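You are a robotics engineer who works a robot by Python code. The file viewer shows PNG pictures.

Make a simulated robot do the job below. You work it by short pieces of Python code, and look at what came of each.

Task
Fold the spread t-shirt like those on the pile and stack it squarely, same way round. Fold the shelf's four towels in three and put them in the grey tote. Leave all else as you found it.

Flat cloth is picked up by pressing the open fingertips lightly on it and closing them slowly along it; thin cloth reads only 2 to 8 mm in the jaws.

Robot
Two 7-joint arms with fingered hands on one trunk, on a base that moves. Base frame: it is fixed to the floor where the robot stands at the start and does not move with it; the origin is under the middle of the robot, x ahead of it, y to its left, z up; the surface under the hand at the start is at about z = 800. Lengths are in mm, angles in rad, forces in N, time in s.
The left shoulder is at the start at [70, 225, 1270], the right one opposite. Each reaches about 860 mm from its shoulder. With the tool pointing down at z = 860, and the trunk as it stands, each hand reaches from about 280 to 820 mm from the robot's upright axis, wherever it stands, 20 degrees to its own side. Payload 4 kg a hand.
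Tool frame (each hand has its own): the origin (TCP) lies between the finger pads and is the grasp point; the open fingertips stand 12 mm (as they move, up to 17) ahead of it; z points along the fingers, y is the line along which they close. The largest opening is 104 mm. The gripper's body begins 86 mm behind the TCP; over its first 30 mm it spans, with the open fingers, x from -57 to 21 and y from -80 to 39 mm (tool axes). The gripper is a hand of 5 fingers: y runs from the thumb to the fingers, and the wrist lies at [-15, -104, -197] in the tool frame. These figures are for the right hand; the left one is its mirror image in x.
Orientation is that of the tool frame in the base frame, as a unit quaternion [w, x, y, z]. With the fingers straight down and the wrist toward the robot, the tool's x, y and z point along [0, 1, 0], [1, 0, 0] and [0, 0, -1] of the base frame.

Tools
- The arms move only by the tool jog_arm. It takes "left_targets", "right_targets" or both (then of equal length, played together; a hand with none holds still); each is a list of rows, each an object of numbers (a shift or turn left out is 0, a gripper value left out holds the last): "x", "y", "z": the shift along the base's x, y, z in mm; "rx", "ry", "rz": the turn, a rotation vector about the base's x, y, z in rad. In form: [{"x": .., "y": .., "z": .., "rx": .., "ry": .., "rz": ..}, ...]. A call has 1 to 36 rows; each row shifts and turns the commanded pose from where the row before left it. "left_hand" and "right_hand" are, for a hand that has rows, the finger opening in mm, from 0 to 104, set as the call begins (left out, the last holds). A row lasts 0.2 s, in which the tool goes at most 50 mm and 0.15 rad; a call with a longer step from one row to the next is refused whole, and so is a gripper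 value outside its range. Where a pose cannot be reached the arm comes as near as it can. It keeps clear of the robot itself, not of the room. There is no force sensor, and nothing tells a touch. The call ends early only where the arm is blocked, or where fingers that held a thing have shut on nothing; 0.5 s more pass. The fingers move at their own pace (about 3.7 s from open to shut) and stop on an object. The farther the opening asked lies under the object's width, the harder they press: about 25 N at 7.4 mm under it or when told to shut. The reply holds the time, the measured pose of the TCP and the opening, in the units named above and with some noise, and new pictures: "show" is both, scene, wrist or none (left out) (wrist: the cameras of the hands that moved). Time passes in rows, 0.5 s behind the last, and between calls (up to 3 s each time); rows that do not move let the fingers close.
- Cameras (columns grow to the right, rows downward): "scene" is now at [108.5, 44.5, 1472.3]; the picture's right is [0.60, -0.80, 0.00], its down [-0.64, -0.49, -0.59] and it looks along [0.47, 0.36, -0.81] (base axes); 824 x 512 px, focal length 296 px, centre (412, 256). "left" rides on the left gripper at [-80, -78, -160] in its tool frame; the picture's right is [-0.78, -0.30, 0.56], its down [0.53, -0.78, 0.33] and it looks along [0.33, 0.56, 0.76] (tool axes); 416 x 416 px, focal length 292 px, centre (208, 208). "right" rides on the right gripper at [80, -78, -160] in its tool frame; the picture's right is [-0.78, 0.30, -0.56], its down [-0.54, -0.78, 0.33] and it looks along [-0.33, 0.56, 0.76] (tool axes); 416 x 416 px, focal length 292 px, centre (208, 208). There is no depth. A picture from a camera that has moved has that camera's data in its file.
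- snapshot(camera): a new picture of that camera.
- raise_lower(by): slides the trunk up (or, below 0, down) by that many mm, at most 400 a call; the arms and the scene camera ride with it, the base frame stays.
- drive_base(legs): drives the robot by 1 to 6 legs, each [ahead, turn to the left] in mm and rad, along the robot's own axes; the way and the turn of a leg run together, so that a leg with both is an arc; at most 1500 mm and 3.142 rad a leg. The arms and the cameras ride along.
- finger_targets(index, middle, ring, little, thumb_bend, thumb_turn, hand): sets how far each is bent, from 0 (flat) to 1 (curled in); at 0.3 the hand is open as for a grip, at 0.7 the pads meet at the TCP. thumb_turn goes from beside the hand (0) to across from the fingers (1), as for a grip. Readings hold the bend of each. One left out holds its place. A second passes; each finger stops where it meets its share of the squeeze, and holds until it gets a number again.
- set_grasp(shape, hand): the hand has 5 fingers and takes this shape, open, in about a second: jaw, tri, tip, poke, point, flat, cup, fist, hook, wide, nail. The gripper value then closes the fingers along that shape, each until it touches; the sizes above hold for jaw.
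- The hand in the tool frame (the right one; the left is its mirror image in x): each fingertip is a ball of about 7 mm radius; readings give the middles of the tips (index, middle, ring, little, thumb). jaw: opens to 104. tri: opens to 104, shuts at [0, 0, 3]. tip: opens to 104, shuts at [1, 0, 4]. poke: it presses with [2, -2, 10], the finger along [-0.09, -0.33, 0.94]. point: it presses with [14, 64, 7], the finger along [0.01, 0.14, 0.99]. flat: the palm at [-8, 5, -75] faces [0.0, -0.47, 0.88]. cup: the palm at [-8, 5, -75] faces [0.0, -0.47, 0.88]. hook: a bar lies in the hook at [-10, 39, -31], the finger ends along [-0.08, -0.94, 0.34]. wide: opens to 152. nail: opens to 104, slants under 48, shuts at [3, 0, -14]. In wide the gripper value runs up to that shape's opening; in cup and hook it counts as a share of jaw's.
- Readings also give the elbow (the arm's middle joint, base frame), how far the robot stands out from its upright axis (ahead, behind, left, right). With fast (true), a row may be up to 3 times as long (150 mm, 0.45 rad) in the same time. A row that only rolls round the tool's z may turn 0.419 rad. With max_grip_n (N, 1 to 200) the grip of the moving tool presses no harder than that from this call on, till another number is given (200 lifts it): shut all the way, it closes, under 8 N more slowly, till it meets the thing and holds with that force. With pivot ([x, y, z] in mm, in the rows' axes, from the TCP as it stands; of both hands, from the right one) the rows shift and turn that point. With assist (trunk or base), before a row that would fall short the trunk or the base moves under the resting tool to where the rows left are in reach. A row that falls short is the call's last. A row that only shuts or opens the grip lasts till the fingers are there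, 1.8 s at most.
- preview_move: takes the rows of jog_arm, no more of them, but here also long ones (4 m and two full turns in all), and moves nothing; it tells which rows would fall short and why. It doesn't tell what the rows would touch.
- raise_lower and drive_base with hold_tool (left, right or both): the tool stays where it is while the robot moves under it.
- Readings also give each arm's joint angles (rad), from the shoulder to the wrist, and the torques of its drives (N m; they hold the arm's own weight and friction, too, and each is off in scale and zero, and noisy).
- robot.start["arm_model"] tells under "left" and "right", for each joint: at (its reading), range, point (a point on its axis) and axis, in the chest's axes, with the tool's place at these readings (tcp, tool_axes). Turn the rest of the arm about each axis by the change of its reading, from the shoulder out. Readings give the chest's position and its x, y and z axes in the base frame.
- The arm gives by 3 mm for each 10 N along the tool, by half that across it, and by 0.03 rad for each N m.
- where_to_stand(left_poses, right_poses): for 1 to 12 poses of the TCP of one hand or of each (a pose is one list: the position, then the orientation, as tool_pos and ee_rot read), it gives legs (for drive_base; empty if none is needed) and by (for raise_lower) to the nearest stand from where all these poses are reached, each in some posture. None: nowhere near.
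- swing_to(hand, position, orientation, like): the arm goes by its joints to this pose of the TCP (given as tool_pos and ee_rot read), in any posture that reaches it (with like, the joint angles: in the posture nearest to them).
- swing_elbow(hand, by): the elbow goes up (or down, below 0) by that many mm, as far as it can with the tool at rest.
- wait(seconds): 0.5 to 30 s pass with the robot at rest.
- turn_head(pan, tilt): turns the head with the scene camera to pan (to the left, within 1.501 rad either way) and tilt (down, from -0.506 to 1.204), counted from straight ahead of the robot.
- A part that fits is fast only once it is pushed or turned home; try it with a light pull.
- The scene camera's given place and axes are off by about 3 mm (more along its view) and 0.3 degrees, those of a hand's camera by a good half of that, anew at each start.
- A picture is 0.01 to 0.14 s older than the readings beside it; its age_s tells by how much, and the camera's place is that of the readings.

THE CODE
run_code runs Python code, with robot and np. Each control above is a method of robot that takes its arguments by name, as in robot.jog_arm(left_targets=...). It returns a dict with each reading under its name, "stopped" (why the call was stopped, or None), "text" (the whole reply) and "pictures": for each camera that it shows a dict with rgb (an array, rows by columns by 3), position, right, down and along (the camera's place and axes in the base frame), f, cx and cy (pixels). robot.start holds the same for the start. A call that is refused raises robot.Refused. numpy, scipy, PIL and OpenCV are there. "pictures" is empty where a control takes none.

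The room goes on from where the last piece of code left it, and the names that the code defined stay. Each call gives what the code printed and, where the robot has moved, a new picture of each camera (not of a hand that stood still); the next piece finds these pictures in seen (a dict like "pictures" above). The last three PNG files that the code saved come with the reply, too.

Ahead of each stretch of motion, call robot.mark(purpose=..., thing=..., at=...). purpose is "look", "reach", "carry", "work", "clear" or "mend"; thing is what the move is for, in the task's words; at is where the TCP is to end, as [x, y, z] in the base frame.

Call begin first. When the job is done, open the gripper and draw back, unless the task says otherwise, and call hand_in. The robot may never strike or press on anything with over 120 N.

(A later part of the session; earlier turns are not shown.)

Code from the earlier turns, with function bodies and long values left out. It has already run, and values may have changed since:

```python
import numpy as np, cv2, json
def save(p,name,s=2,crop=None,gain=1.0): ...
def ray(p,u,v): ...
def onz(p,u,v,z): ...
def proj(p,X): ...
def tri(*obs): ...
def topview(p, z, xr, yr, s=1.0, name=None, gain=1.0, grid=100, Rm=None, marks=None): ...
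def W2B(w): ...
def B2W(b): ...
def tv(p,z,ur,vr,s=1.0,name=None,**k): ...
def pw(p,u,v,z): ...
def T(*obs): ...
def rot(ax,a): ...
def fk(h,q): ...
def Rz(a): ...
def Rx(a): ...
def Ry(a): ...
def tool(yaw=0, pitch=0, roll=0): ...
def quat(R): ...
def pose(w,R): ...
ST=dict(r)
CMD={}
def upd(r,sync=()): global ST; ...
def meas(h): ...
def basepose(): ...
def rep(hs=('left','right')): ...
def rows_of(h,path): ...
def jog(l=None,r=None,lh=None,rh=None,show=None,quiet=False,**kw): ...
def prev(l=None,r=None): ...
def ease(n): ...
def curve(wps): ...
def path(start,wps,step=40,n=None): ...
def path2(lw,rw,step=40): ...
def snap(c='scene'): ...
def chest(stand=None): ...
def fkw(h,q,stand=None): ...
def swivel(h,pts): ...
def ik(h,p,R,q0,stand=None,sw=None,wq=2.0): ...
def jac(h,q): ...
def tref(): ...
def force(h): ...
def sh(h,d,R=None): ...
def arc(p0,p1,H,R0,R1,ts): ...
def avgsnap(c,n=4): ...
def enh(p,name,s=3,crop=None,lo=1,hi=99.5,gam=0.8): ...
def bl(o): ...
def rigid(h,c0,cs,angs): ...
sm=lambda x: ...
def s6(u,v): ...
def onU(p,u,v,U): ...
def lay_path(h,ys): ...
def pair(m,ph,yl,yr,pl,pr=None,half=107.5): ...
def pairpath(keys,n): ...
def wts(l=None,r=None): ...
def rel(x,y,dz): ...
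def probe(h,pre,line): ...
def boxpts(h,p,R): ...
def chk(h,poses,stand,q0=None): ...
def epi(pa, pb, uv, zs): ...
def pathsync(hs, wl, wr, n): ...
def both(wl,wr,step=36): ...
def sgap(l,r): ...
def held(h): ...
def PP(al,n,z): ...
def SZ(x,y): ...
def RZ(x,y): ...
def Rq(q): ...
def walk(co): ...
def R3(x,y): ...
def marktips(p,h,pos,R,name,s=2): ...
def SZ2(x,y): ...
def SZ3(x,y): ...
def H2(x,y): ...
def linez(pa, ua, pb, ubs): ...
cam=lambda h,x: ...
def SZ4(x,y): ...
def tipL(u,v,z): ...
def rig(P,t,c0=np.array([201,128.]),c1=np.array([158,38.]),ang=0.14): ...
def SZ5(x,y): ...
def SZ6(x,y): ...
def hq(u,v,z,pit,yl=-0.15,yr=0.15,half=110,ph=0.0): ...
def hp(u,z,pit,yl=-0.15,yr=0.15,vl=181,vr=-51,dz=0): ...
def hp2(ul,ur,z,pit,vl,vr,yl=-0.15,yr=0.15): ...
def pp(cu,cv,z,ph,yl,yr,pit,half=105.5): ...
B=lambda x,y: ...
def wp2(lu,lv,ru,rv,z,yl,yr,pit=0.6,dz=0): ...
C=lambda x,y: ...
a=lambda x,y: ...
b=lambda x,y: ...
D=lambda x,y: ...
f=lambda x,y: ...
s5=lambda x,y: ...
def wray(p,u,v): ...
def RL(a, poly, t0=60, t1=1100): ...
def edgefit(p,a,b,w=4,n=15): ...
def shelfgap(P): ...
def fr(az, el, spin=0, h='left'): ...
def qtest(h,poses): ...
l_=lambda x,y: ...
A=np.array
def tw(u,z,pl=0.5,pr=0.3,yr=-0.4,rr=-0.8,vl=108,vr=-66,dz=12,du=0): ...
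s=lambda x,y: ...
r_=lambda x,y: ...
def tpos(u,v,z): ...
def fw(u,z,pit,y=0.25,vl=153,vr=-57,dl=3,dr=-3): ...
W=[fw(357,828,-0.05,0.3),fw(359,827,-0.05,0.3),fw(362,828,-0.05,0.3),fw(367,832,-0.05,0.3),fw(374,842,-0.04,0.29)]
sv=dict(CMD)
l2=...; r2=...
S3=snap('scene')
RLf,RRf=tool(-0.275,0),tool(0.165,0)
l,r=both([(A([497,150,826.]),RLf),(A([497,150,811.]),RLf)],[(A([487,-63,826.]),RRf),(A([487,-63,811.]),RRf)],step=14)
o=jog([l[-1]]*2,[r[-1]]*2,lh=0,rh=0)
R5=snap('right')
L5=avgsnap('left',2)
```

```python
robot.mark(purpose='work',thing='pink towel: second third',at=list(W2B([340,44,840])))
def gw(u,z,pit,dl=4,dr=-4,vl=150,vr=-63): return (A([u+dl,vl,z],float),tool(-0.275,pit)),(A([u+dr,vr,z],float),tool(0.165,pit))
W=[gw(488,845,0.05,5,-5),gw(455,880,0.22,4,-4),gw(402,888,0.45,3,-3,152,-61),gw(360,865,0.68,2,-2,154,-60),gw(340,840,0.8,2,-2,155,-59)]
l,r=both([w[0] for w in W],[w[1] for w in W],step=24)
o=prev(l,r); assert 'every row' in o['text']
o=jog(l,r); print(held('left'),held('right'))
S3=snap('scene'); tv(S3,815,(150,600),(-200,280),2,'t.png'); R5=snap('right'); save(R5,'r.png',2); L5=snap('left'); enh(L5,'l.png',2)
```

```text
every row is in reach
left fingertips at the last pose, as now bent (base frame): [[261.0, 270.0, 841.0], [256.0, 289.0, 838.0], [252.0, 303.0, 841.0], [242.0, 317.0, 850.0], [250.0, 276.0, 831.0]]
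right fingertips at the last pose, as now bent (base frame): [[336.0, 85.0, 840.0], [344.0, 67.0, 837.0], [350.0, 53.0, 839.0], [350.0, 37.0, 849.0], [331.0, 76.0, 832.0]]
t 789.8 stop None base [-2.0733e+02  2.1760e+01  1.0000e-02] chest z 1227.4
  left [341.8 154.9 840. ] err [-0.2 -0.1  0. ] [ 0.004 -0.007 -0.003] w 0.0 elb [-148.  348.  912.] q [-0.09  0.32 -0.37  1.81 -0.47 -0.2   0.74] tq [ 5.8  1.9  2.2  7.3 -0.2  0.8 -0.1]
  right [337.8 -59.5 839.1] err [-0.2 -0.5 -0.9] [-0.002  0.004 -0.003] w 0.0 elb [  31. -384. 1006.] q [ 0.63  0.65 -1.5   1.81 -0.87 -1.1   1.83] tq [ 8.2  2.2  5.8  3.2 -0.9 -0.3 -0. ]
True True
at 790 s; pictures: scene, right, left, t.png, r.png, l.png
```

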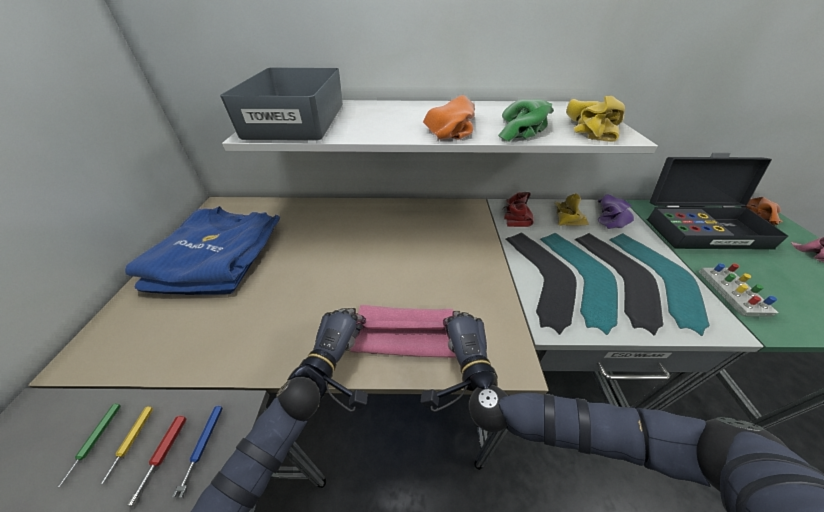

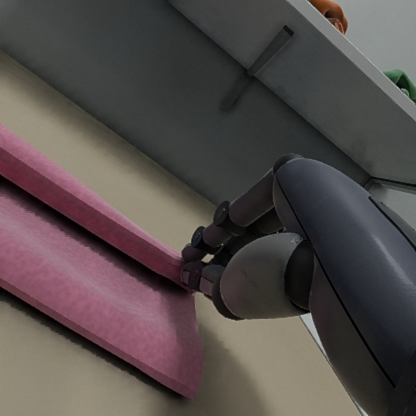

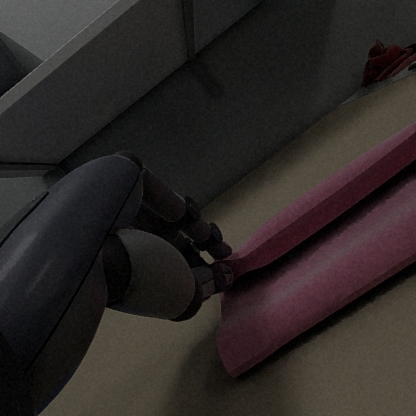

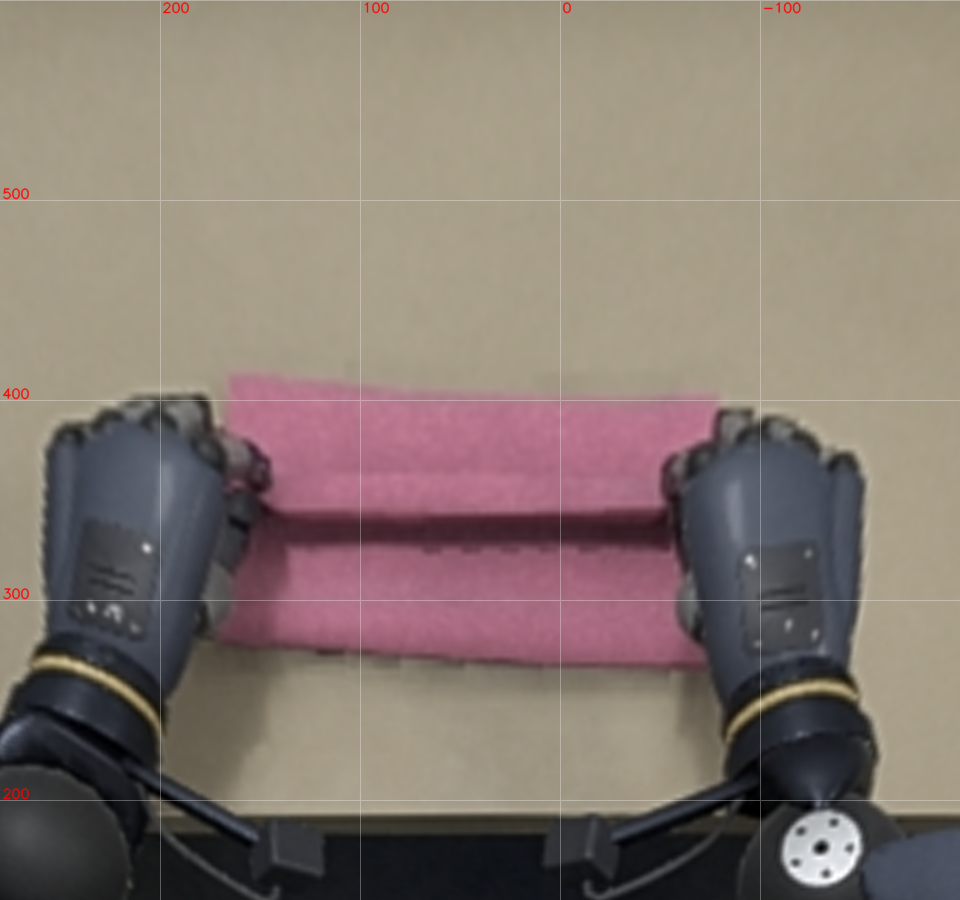

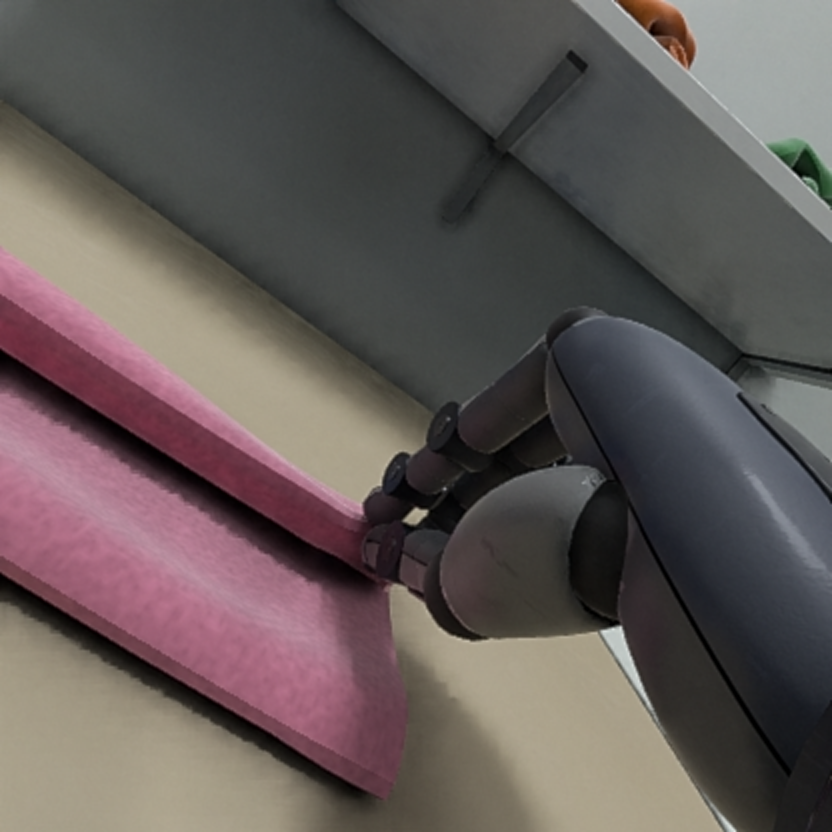

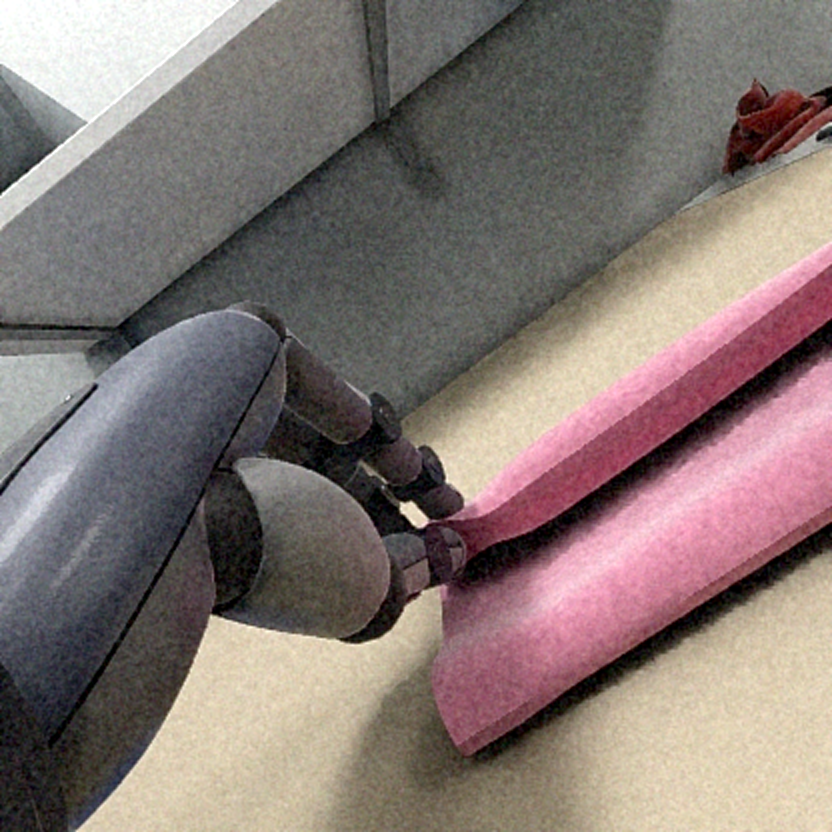

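```python
W=[gw(333,837,0.8,2,-2,155,-59),gw(328,836,0.8,2,-2,155,-59)]
o=jog([w[0] for w in W],[w[1] for w in W],quiet=True)
robot.mark(purpose='clear',thing='pink towel',at=list(W2B([270,48,880])))
W=[gw(328,838,0.8,2,-2,155,-59),gw(327,841,0.8,2,-2,155,-59),gw(324,843,0.8,2,-2,155,-59),gw(315,845,0.8,2,-2,155,-59),gw(302,848,0.8,2,-2,156,-60),gw(288,856,0.8,2,-2,158,-62),gw(278,872,0.78,2,-2,162,-66),gw(274,885,0.76,2,-2,166,-70)]
o=jog([w[0] for w in W],[w[1] for w in W],lh=34,rh=34)
S3=snap('scene'); tv(S3,815,(150,600),(-200,280),2,'t.png'); R5=snap('right'); save(R5,'r.png',2); L5=snap('left'); enh(L5,'l.png',2)
```

```text
t 792.8 stop None base [-2.0733e+02  2.1760e+01  1.0000e-02] chest z 1227.1
  left [276.5 165.7 885.7] err [ 0.5 -0.3  0.7] [ 0.003 -0.004 -0.   ] w 33.9 elb [-194.  389.  933.] q [-0.25  0.46 -0.37  2.13 -0.39 -0.39  0.71] tq [ 3.5  3.1  2.   6.9 -0.4  1.  -0. ]
  right [271.8 -70.4 884.6] err [-0.2 -0.4 -0.4] [-0.004  0.007 -0.004] w 35.4 elb [   6. -417. 1019.] q [ 0.58  0.78 -1.5   2.13 -0.81 -1.23  1.67] tq [ 7.4  2.2  5.4  3.4 -1.  -0.  -0. ]
at 793 s; pictures: scene, right, left, t.png, r.png, l.png
```

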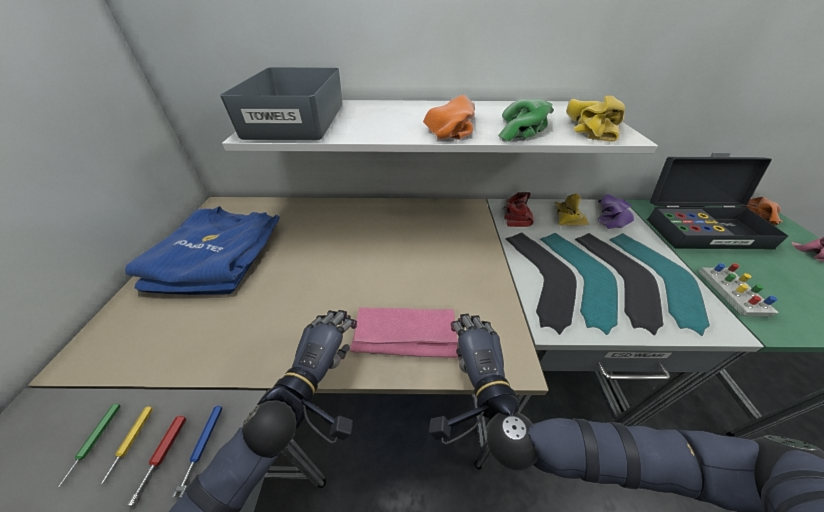

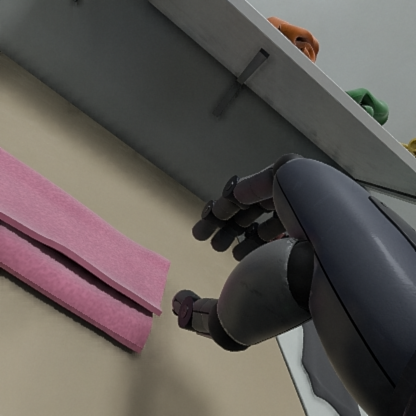

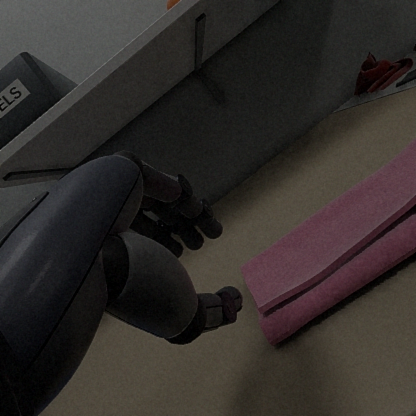

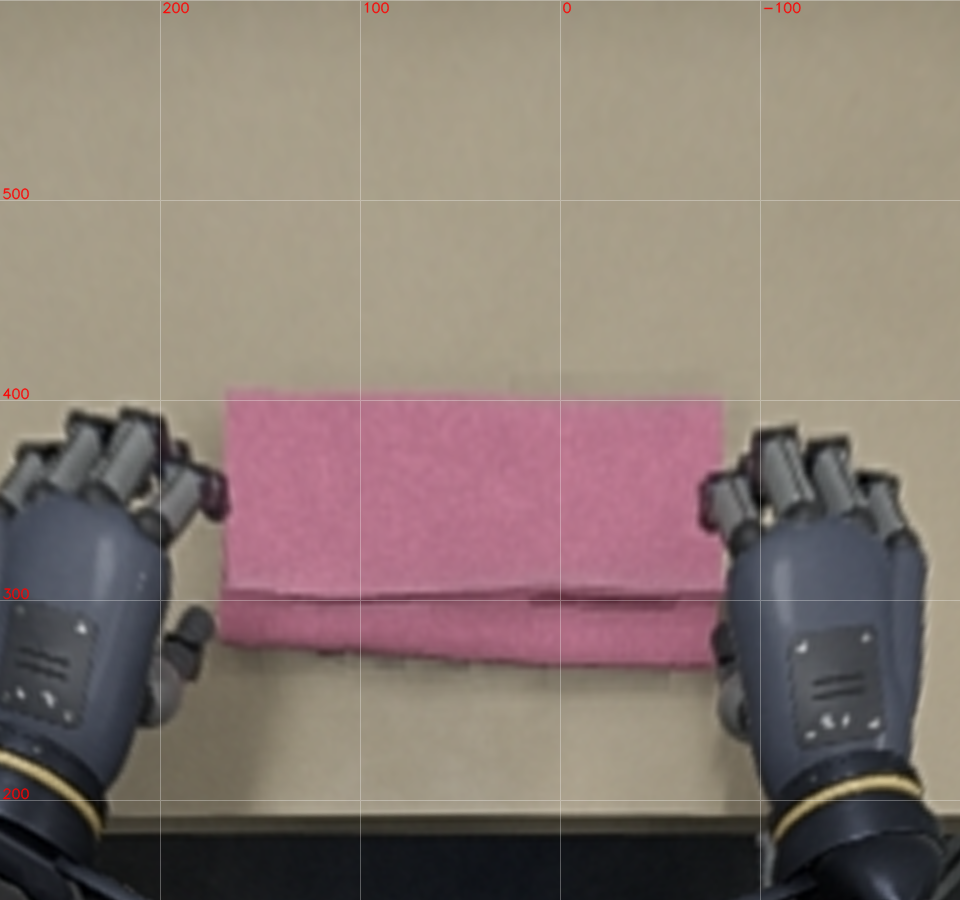

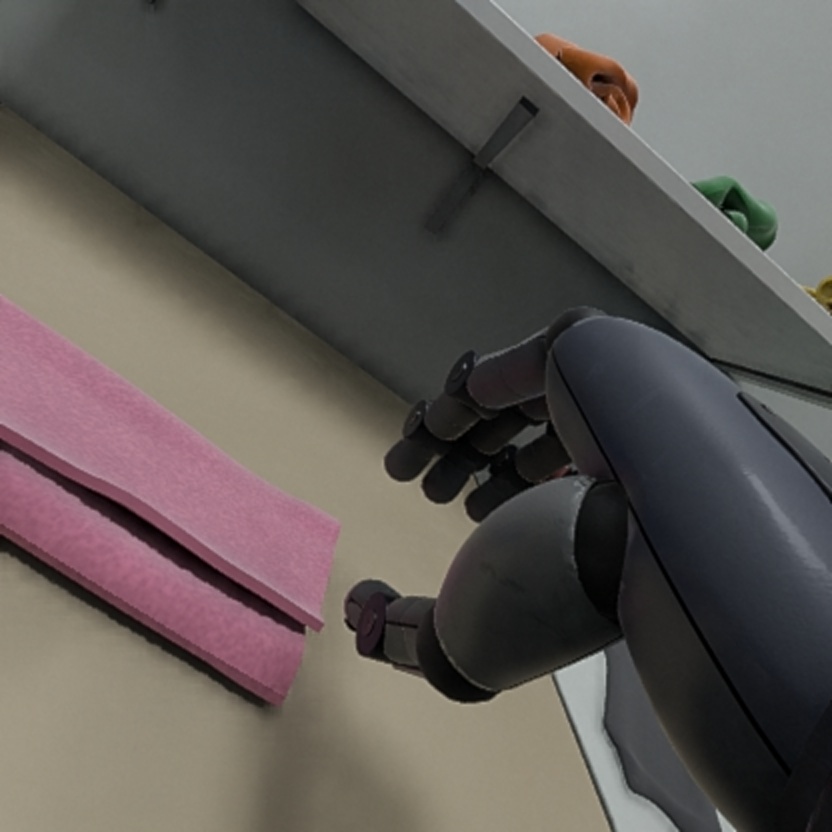

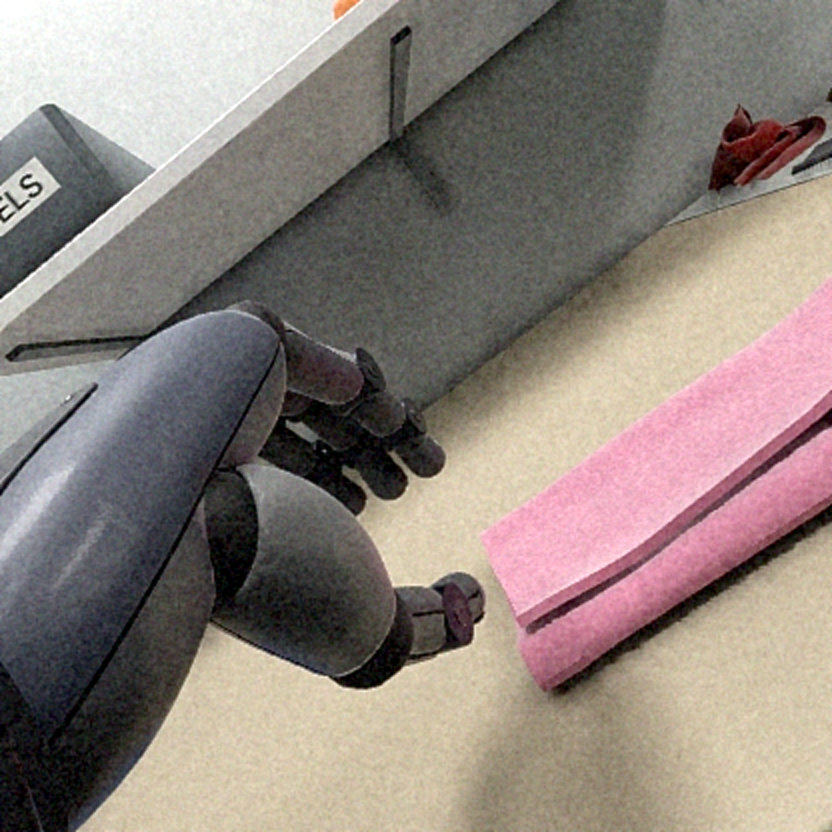

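```python
robot.mark(purpose='work',thing='folded pink towel: slide to the table edge',at=list(W2B([250,40,840])))
def thumb_pose(u,v,z,R,op): return A([u,v,z],float)-R@A([0,-(op/2+8.5),2.5]),R
RLt,RRt=tool(-0.35,0.8),tool(0.5,0.8)
lw=[thumb_pose(345,135,850,RLt,34),thumb_pose(372,128,835,RLt,34),thumb_pose(374,128,817,RLt,34)]
rw=[thumb_pose(343,-55,850,RRt,34),thumb_pose(368,-52,835,RRt,34),thumb_pose(370,-52,817,RRt,34)]
l,r=both(lw,rw,step=26)
o=prev(l,r); assert 'every row' in o['text']
o=jog(l,r)
l,r=both([thumb_pose(234,128,817,RLt,34)],[thumb_pose(238,-52,817,RRt,34)],step=22)
o=prev(l,r); assert 'every row' in o['text']
o=jog(l,r)
S3=snap('scene'); tv(S3,815,(80,500),(-200,280),2,'t.png')
```

```text
every row is in reach
left fingertips at the last pose, as now bent (base frame): [[331.0, 259.0, 852.0], [330.0, 276.0, 852.0], [327.0, 292.0, 856.0], [319.0, 306.0, 865.0], [296.0, 263.0, 817.0]]
right fingertips at the last pose, as now bent (base frame): [[379.0, 127.0, 851.0], [393.0, 117.0, 852.0], [404.0, 104.0, 855.0], [411.0, 89.0, 864.0], [362.0, 96.0, 817.0]]
t 795.0 stop None base [-2.0733e+02  2.1760e+01  1.0000e-02] chest z 1227.5
  left [389.1 122.3 837.9] err [ 0.1 -0.3  0.9] [ 0.    -0.008 -0.002] w 33.9 elb [-88. 343. 915.] q [ 0.1   0.32 -0.48  1.64 -0.39 -0.18  0.73] tq [ 7.8  2.   1.9  6.7 -0.   0.6  0. ]
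  right [383.2 -44.7 837.2] err [-0.8 -0.4  0.2] [-0.005  0.003 -0.006] w 35.2 elb [  48. -396. 1030.] q [ 0.73  0.7  -1.48  1.62 -1.07 -0.59  2.09] tq [ 9.6  2.4  6.1  3.  -0.4 -0.5 -0.1]
every row is in reach
left fingertips at the last pose, as now bent (base frame): [[202.0, 205.0, 852.0], [201.0, 221.0, 852.0], [198.0, 237.0, 856.0], [190.0, 252.0, 865.0], [167.0, 209.0, 818.0]]
right fingertips at the last pose, as now bent (base frame): [[257.0, 76.0, 851.0], [271.0, 66.0, 852.0], [282.0, 53.0, 855.0], [290.0, 38.0, 864.0], [241.0, 45.0, 817.0]]
t 797.1 stop None base [-2.0733e+02  2.1760e+01  1.0000e-02] chest z 1226.9
  left [248.4 122.5 837.9] err [-0.6 -0.   0.9] [ 0.002 -0.006  0.   ] w 34.9 elb [-230.  337.  922.] q [-0.35  0.3  -0.36  2.   -0.52 -0.14  0.65] tq [ 1.1  1.   0.6  6.4 -0.1  0.6 -0. ]
  right [251.1 -44.8 837.1] err [-0.9 -0.4  0.1] [-0.003  0.    -0.004] w 35.8 elb [ -11. -433. 1024.] q [ 0.53  0.84 -1.54  1.97 -1.13 -0.83  1.94] tq [ 6.5  3.5  4.2  3.4 -0.4 -0.1 -0.1]
at 797 s; pictures: scene, right, left, t.png
```

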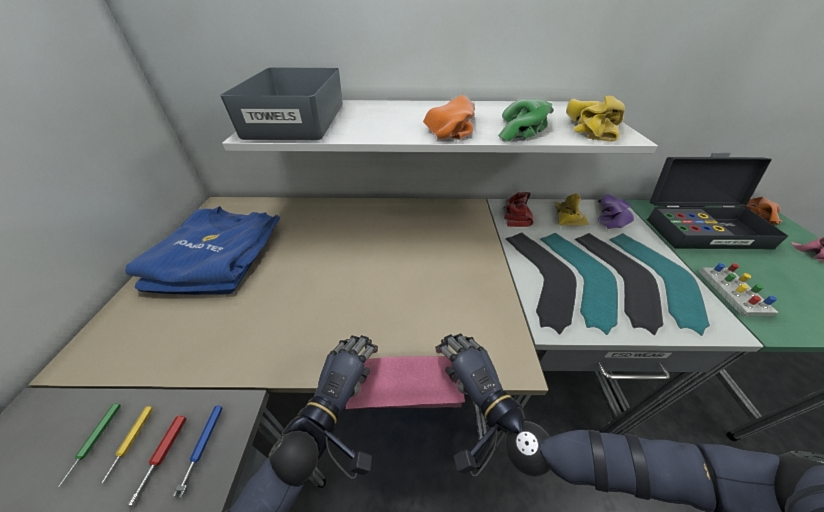

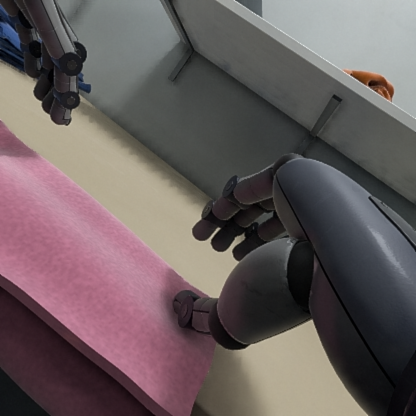

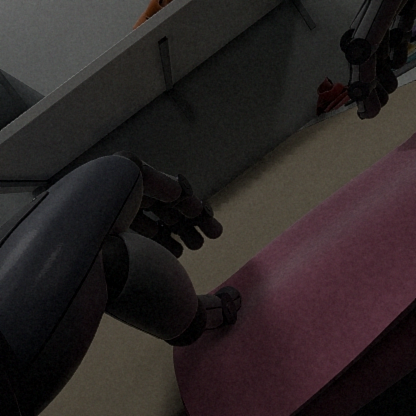

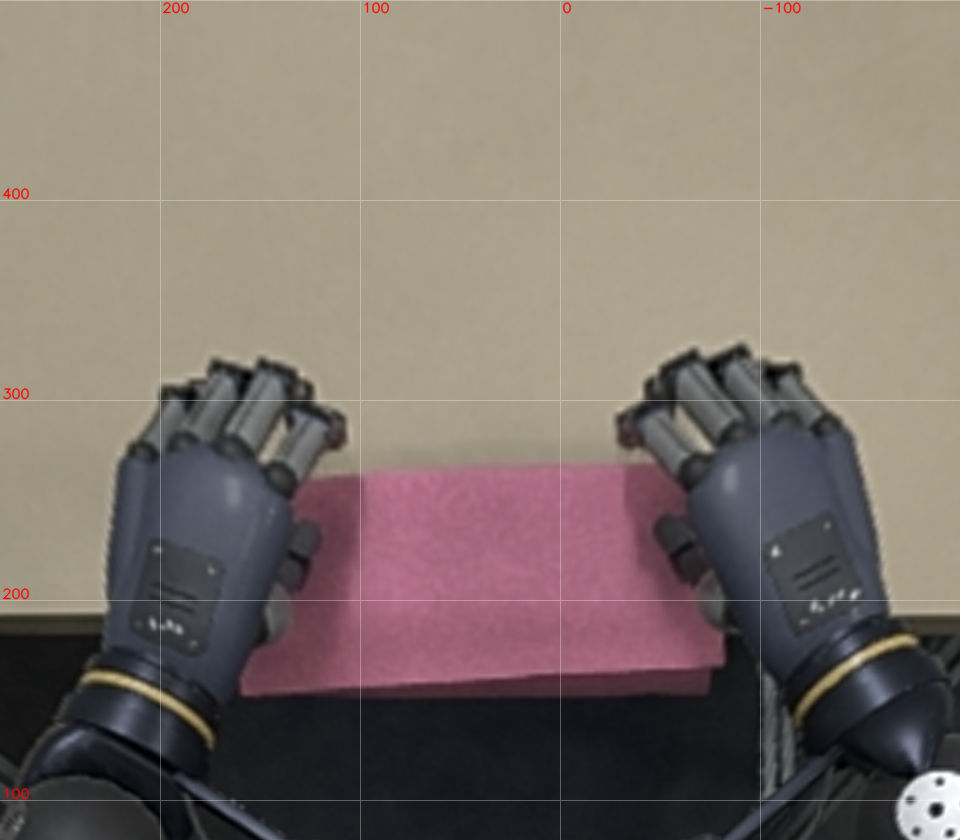

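```python
robot.mark(purpose='reach',thing='folded pink towel',at=list(W2B([186,42,806])))
p0,R0=CMD['left']
o=jog(l=[(p0+[0,0,8],R0),(p0+[-4,0,24],R0)],quiet=True)
RS=tool(-0.4,1.3)
l=path('left',[(A([200,105,875.]),tool(-0.38,0.95)),(A([140,75,865.]),tool(-0.4,1.18)),(A([122,69,830.]),tool(-0.4,1.28)),(A([121,69,808.]),RS)],step=20)
print([round(np.linalg.norm(cam('left',a)-cam('right',CMD['right']))) for a in l])
o=prev(l,None); assert 'every row' in o['text']
o=jog(l=l,lh=100)
L5=avgsnap('left',3); enh(L5,'l.png',2.5,gam=0.7); R5=snap('right'); save(R5,'r.png',2.5); S3=snap('scene'); tv(S3,805,(80,320),(-120,220),3,'t.png')
```

```text
[162, 161, 161, 162, 164, 167, 173, 180, 191, 203, 212, 215]
every row is in reach
left fingertips at the last pose, as now bent (base frame): [[95.0, 105.0, 830.0], [95.0, 122.0, 830.0], [91.0, 138.0, 833.0], [80.0, 152.0, 838.0], [81.0, 111.0, 782.0]]
t 801.6 stop None base [-2.0733e+02  2.1760e+01  1.0000e-02] chest z 1227.1
  left [120.7  68.7 808.4] err [-0.3 -0.3  0.4] [ 0.006 -0.005  0.008] w 97.0 elb [-309.  254.  945.] q [-0.6   0.04 -0.3   1.58 -0.22  0.95  0.05] tq [-3.  -1.  -1.4  6.6 -0.   1.   0.1]
at 802 s; pictures: scene, left, l.png, r.png, t.png
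```

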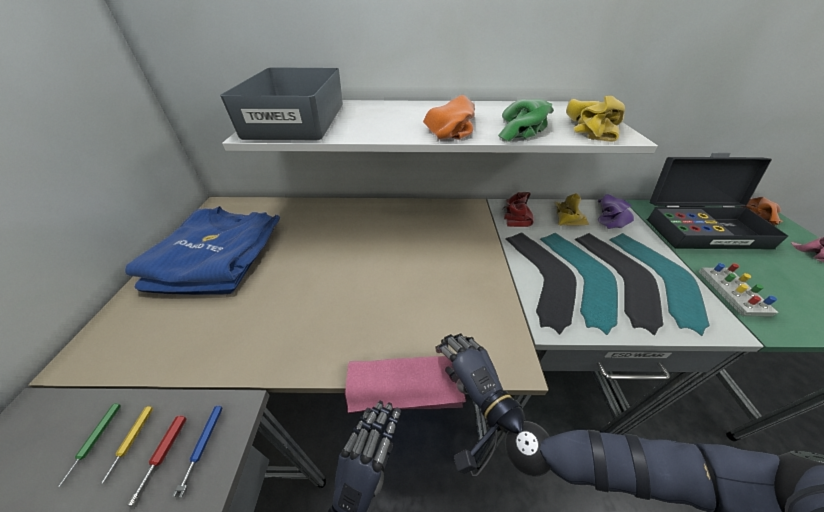

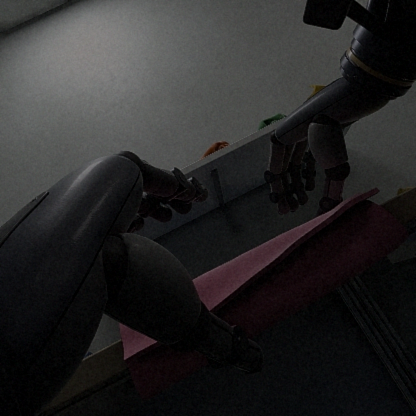

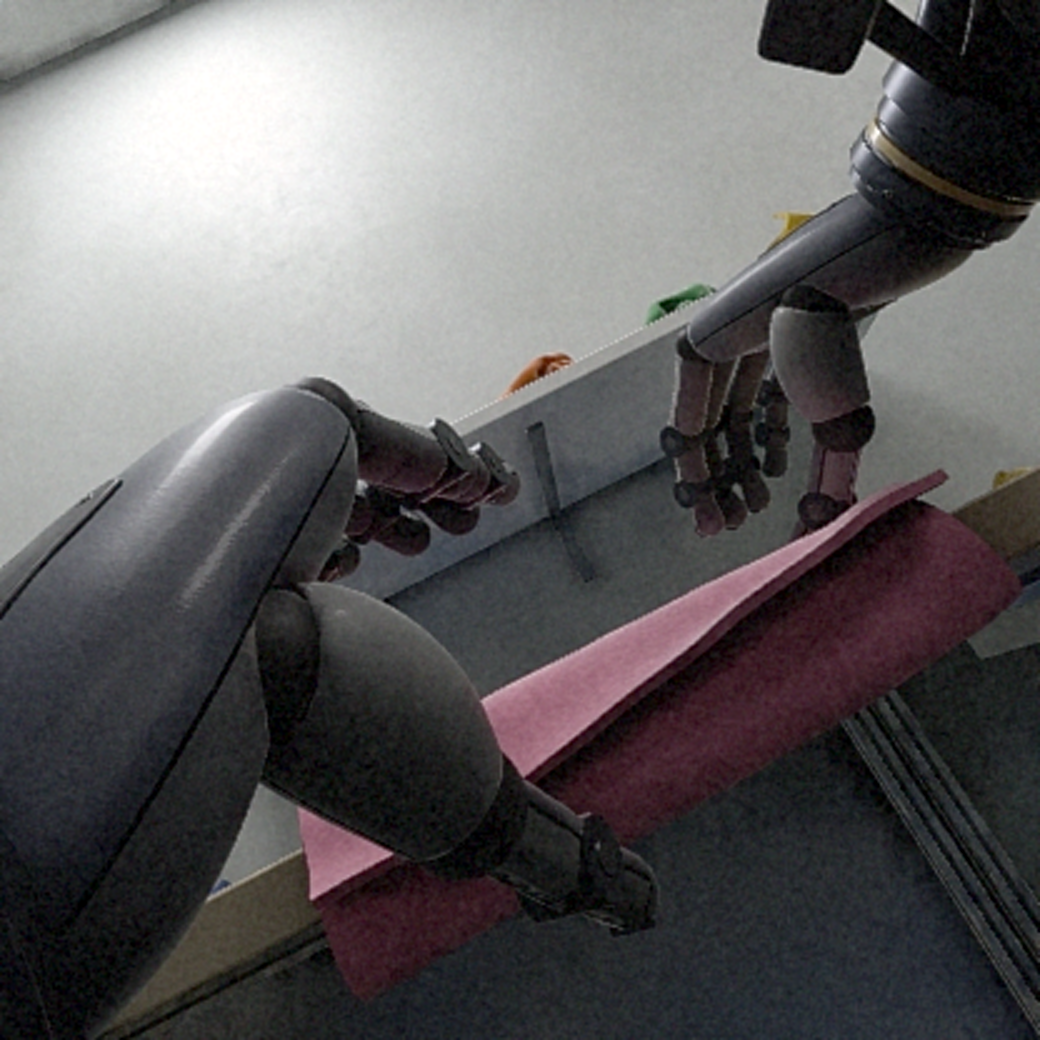

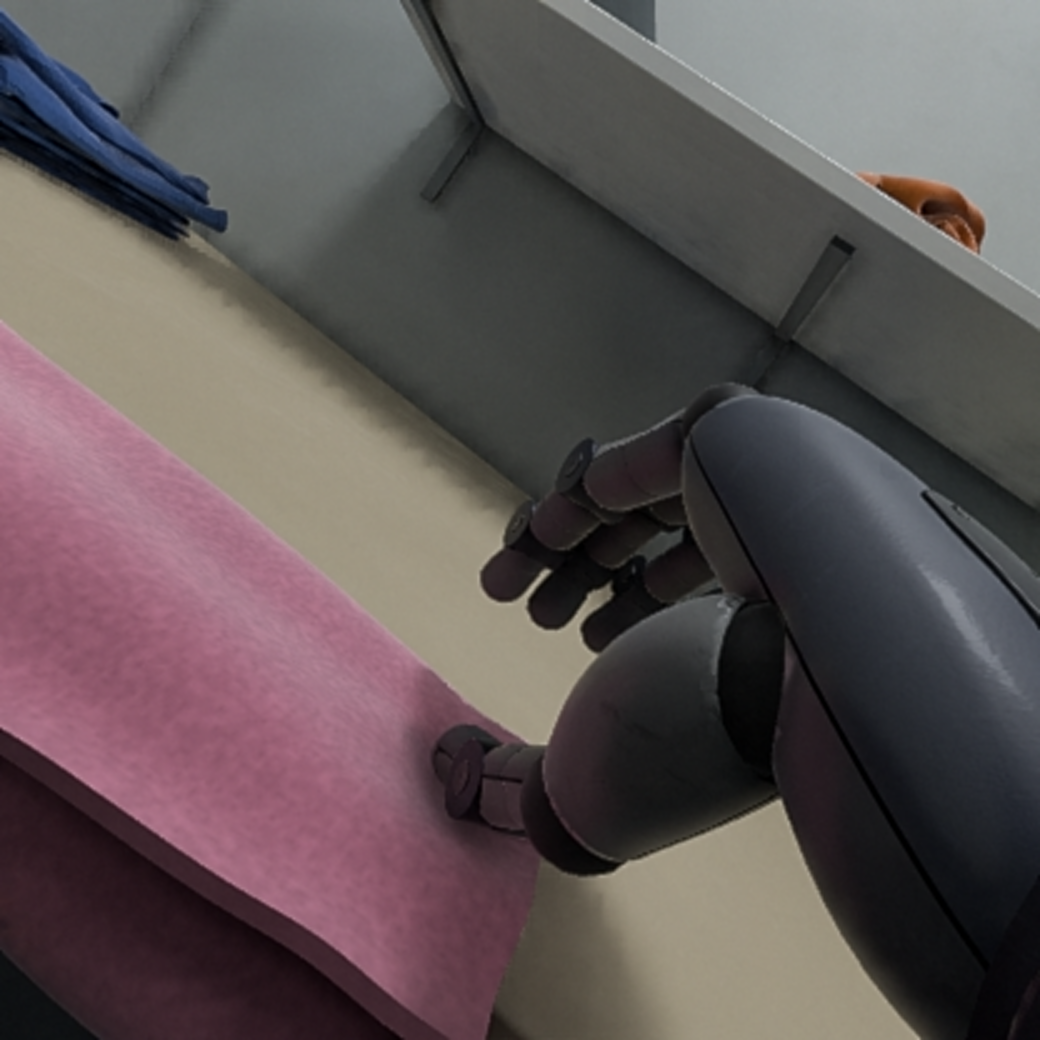

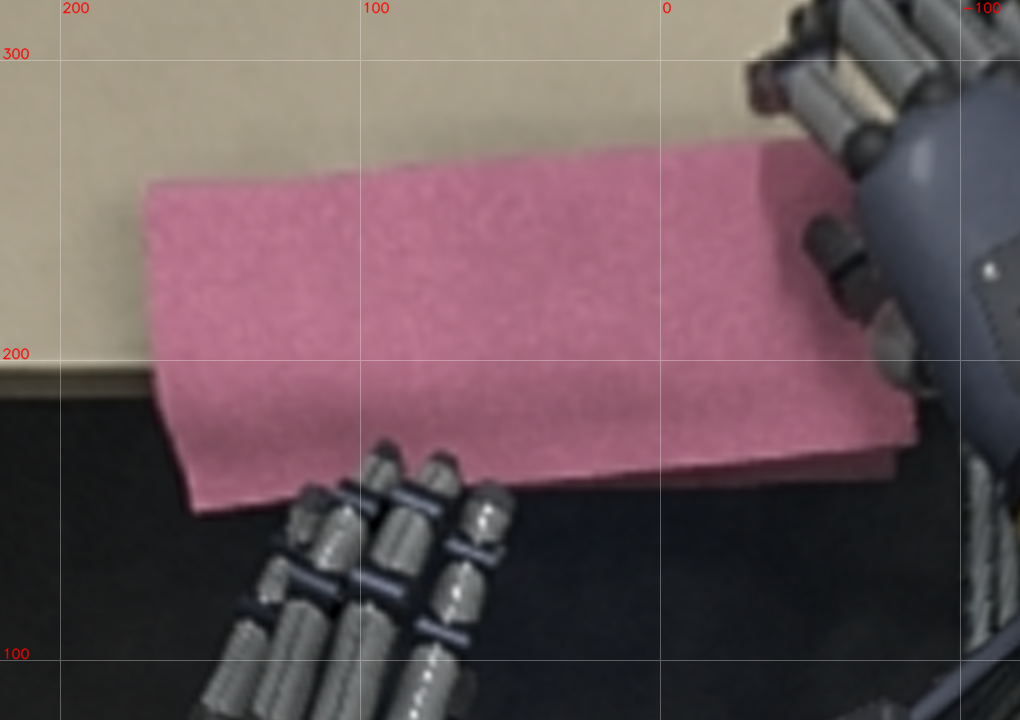

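```python
for U in (170,185): print(U,[np.round(onU(L5,x/2.5,y/2.5,U)) for x,y in [(368,1000),(520,912),(640,835),(860,710),(1020,590)]],'flap',[np.round(onU(L5,x/2.5,y/2.5,U)) for x,y in [(312,900),(530,778),(700,645),(945,478)]])
print(T((L5,1020/2.5,590/2.5),(S3,*proj(S3,W2B([161,-78,805])))),T((L5,945/2.5,475/2.5),(S3,*proj(S3,W2B([173,-85,805])))),T((L5,312/2.5,898/2.5),(S3,*proj(S3,W2B([149,155,805])))))
P_,R_=meas('left'); print(np.round([P_+R_@np.array(f) for f in ST['left_fingertips']]))
```

```text
170 [array([170., 161., 750.]), array([170., 109., 752.]), array([170.,  67., 755.]), array([170., -10., 757.]), array([170., -74., 766.])] flap [array([170., 167., 782.]), array([170.,  90., 784.]), array([170.,  22., 796.]), array([170., -77., 807.])]
185 [array([185., 167., 748.]), array([185., 112., 750.]), array([185.,  67., 754.]), array([185., -15., 756.]), array([185., -82., 765.])] flap [array([185., 174., 782.]), array([185.,  92., 785.]), array([185.,  20., 797.]), array([185., -86., 809.])]
(array([177.1, -81.6, 765.3]), [3.2, 3.2]) (array([172.9, -82.2, 808.5]), [2.5, 2.5]) (array([156.6, 160.3, 782.2]), [0.7, 0.7])
[[135.  56. 862.]
 [143.  72. 862.]
 [146.  88. 865.]
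 [135. 107. 864.]
 [109.  75. 752.]]
at 802 s; pictures: none, as the robot has not moved
```

```python
def tcp_for_thumb(pt,R,w): return A(pt,float)-R@A([0,-(w/2+8.5),2.5])
l=path('left',[(tcp_for_thumb([135,64,742],RS,100),RS),(tcp_for_thumb([197,42,741],RS,100),RS)],step=18)
o=prev(l,None); assert 'every row' in o['text']
o=jog(l=l)
L5=avgsnap('left',2); enh(L5,'a.png',2,gam=0.7)
n=15; key=A([[197,42,741],[195,43,757],[186,44,772],[181,44,785],[183,44,795]],float); ki=[0,5,9,12,15]
l=[(tcp_for_thumb([np.interp(i,ki,key[:,k]) for k in range(3)],RS,max(12,100-5.8*i)),RS) for i in range(1,n+1)]
print(np.round([x[0] for x in l]))
o=jog(l=l+[l[-1]],lh=0); print(np.round(ST['left_fingertips']),held('left'))
L5=avgsnap('left',2); enh(L5,'l.png',2,gam=0.7); S3=snap('scene'); tv(S3,812,(80,320),(-120,220),3,'t.png')
```

```text
every row is in reach
left fingertips at the last pose, as now bent (base frame): [[196.0, 109.0, 852.0], [197.0, 126.0, 852.0], [194.0, 143.0, 854.0], [176.0, 157.0, 854.0], [165.0, 115.0, 742.0]]
t 803.4 stop None base [-2.0733e+02  2.1760e+01  1.0000e-02] chest z 1227.6
  left [209.   36.7 798.2] err [-0.2 -0.1  0.2] [ 0.005 -0.003  0.005] w 97.0 elb [-228.  246.  910.] q [-0.34  0.02 -0.39  1.41 -0.09  0.85 -0.04] tq [ 1.6 -2.2 -1.1  6.9  0.   1.   0. ]
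[[208.  37. 798.]
 [207.  38. 799.]
 [206.  38. 799.]
 [205.  39. 800.]
 [204.  39. 800.]
 [201.  40. 801.]
 [198.  40. 802.]
 [195.  41. 803.]
 [192.  42. 804.]
 [189.  42. 805.]
 [187.  42. 807.]
 [185.  42. 809.]
 [185.  43. 809.]
 [185.  43. 810.]
 [184.  43. 810.]]
t 807.1 stop None base [-2.0733e+02  2.1760e+01  1.0000e-02] chest z 1227.7
  left [184.7  43.6 810.4] err [0.3 0.2 0.3] [ 0.006 -0.003  0.006] w 0.2 elb [-254.  255.  919.] q [-0.42  0.04 -0.39  1.51 -0.1   0.84 -0.04] tq [-0.7 -1.7 -1.   6.4  0.   0.8 -0.1]
[[ -6.  10.   5.]
 [ 11.   6.   6.]
 [ 27.   5.   0.]
 [ 42.   2. -12.]
 [  0. -16.   4.]] True
at 808 s; pictures: scene, left, a.png, l.png, t.png
```

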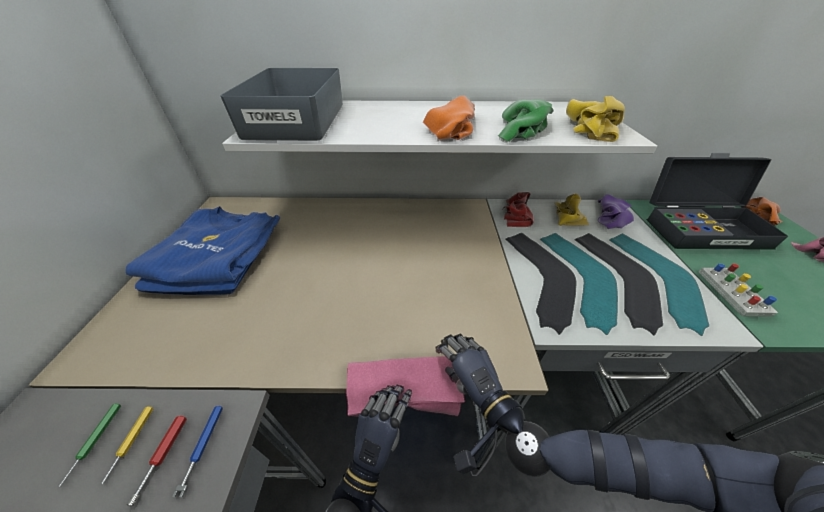

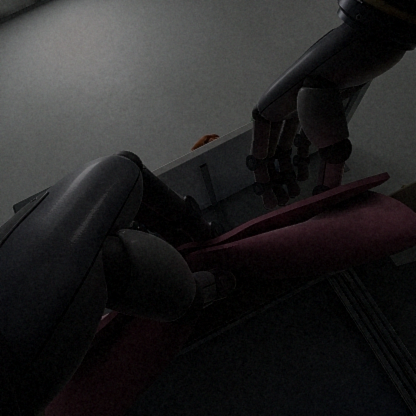

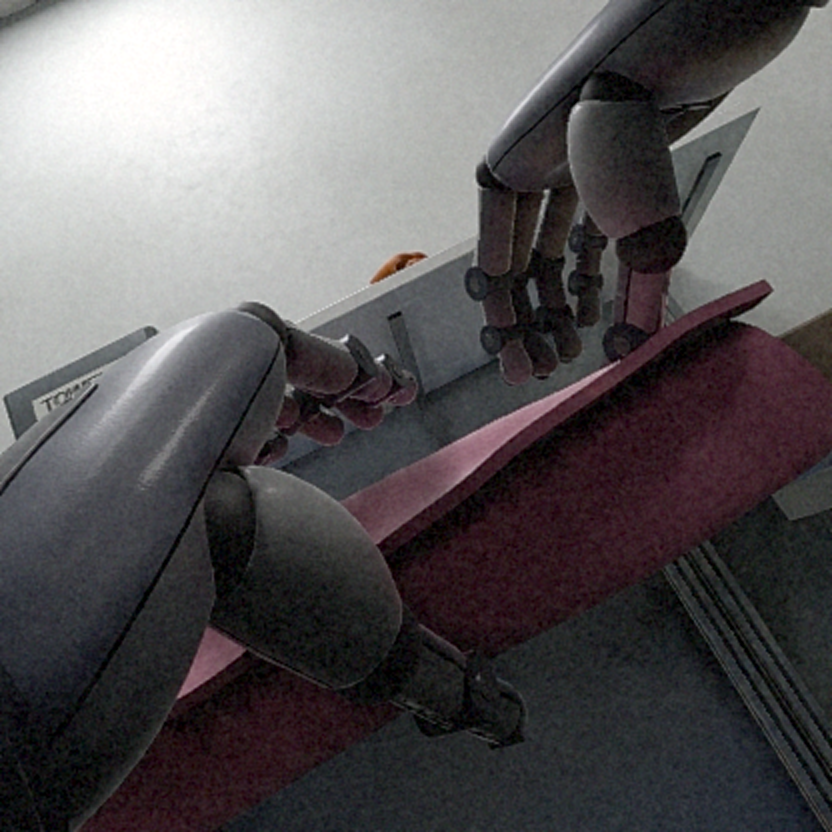

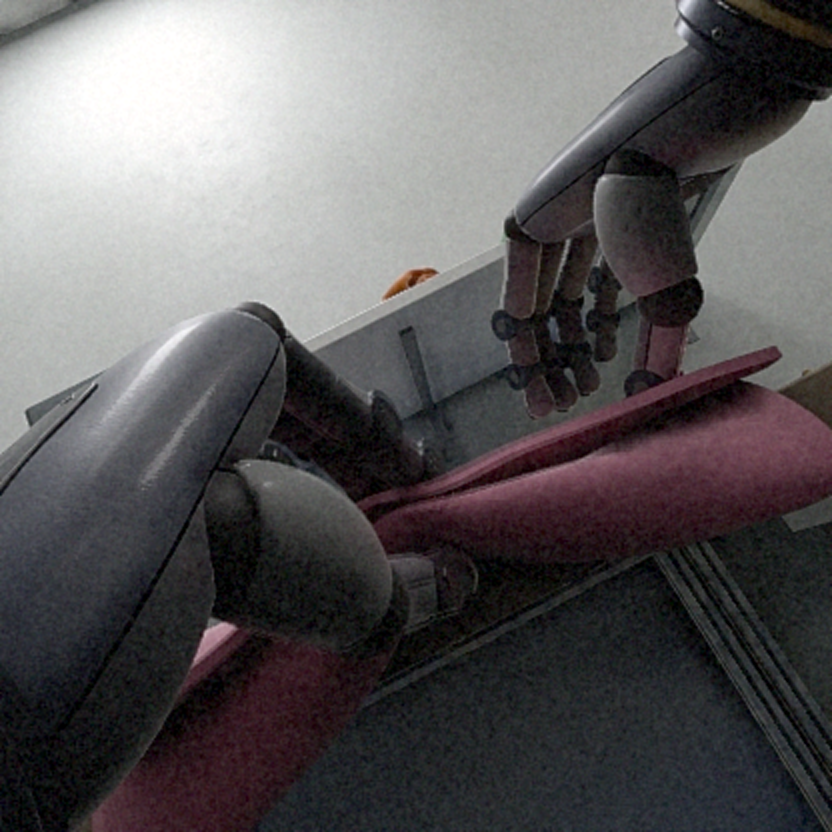

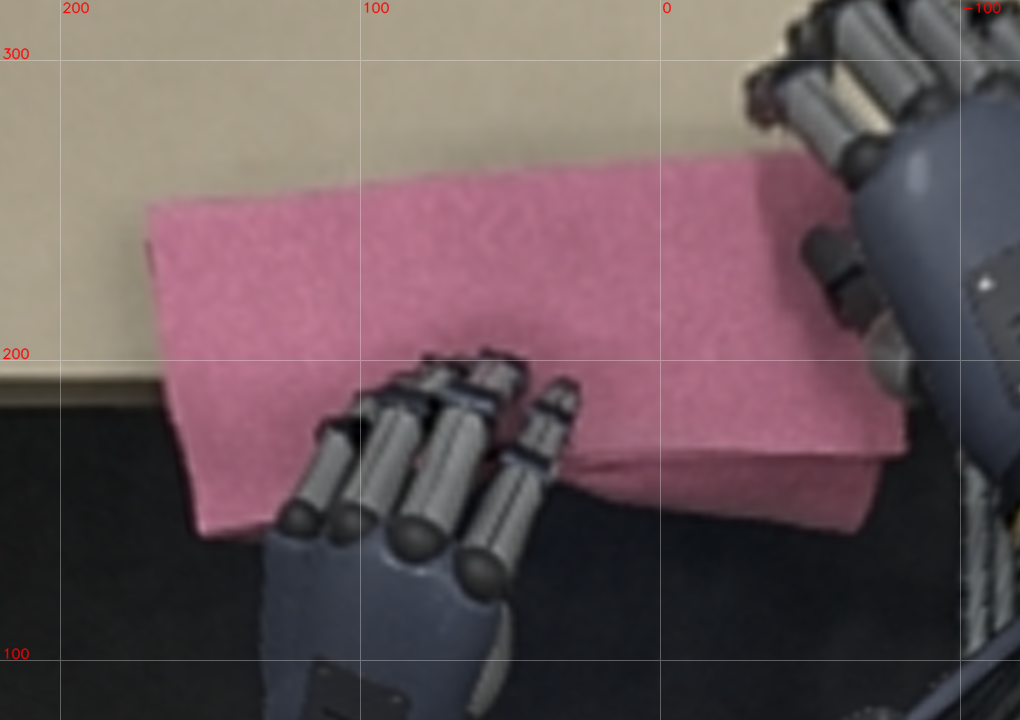

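```python
robot.mark(purpose='carry',thing='folded pink towel to the grey tote',at=list(W2B([800,370,1195])))
p0,R0=CMD['right']
lw=[(A([185,43,816.]),RS),(A([215,60,880.]),tool(-0.3,1.15,0.1)),(A([300,130,985.]),tool(0.1,0.7,0.3)),(A([350,220,1090.]),tool(0.7,0.25,0.38))]
rw=[(p0+[0,-2,22],R0),(A([250,-100,915.]),tool(0.45,0.75)),(A([270,-170,990.]),tool(0.35,0.6)),(A([300,-200,1060.]),tool(0.3,0.45))]
l,r=both(lw,rw,step=34)
print(len(l),[round(np.linalg.norm(cam('left',a)-cam('right',b))) for a,b in zip(l,r)])
o=prev(l,r); assert 'every row' in o['text']
o=jog(l,r); print(held('left'))
L5=avgsnap('left',2); enh(L5,'l.png',2,gam=0.7); S3=snap('scene'); save(S3,'s.png',4,(200,180,420,400))
```

```text
17 [171, 177, 174, 173, 171, 173, 180, 190, 202, 215, 230, 248, 267, 287, 308, 324, 331]
every row is in reach
left fingertips at the last pose, as now bent (base frame): [[247.0, 342.0, 1089.0], [232.0, 350.0, 1083.0], [215.0, 353.0, 1080.0], [198.0, 357.0, 1086.0], [234.0, 328.0, 1084.0]]
right fingertips at the last pose, as now bent (base frame): [[368.0, -48.0, 1066.0], [380.0, -61.0, 1067.0], [389.0, -75.0, 1070.0], [396.0, -88.0, 1082.0], [338.0, -81.0, 1046.0]]
t 813.0 stop None base [-2.0733e+02  2.1760e+01  1.0000e-02] chest z 1227.9
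  left [ 350.3  219.9 1089.8] err [ 0.3 -0.1 -0.2] [ 0.004 -0.001 -0.001] w 0.0 elb [ 59. 249. 962.] q [ 0.58  0.01 -0.26  2.18  2.73  1.91 -2.31] tq [11.7 -0.4  0.2  3.6 -0.4 -1.1  0. ]
  right [ 299.9 -199.8 1059.6] err [-0.1  0.2 -0.4] [-0.007  0.005  0.001] w 33.0 elb [ -47. -519. 1202.] q [ 1.21  1.36 -1.32  2.38  0.53 -0.83  1.1 ] tq [ 6.9  3.1  7.3  0.9 -0.6  0.7 -0. ]
True
at 814 s; pictures: scene, right, left, l.png, s.png
```

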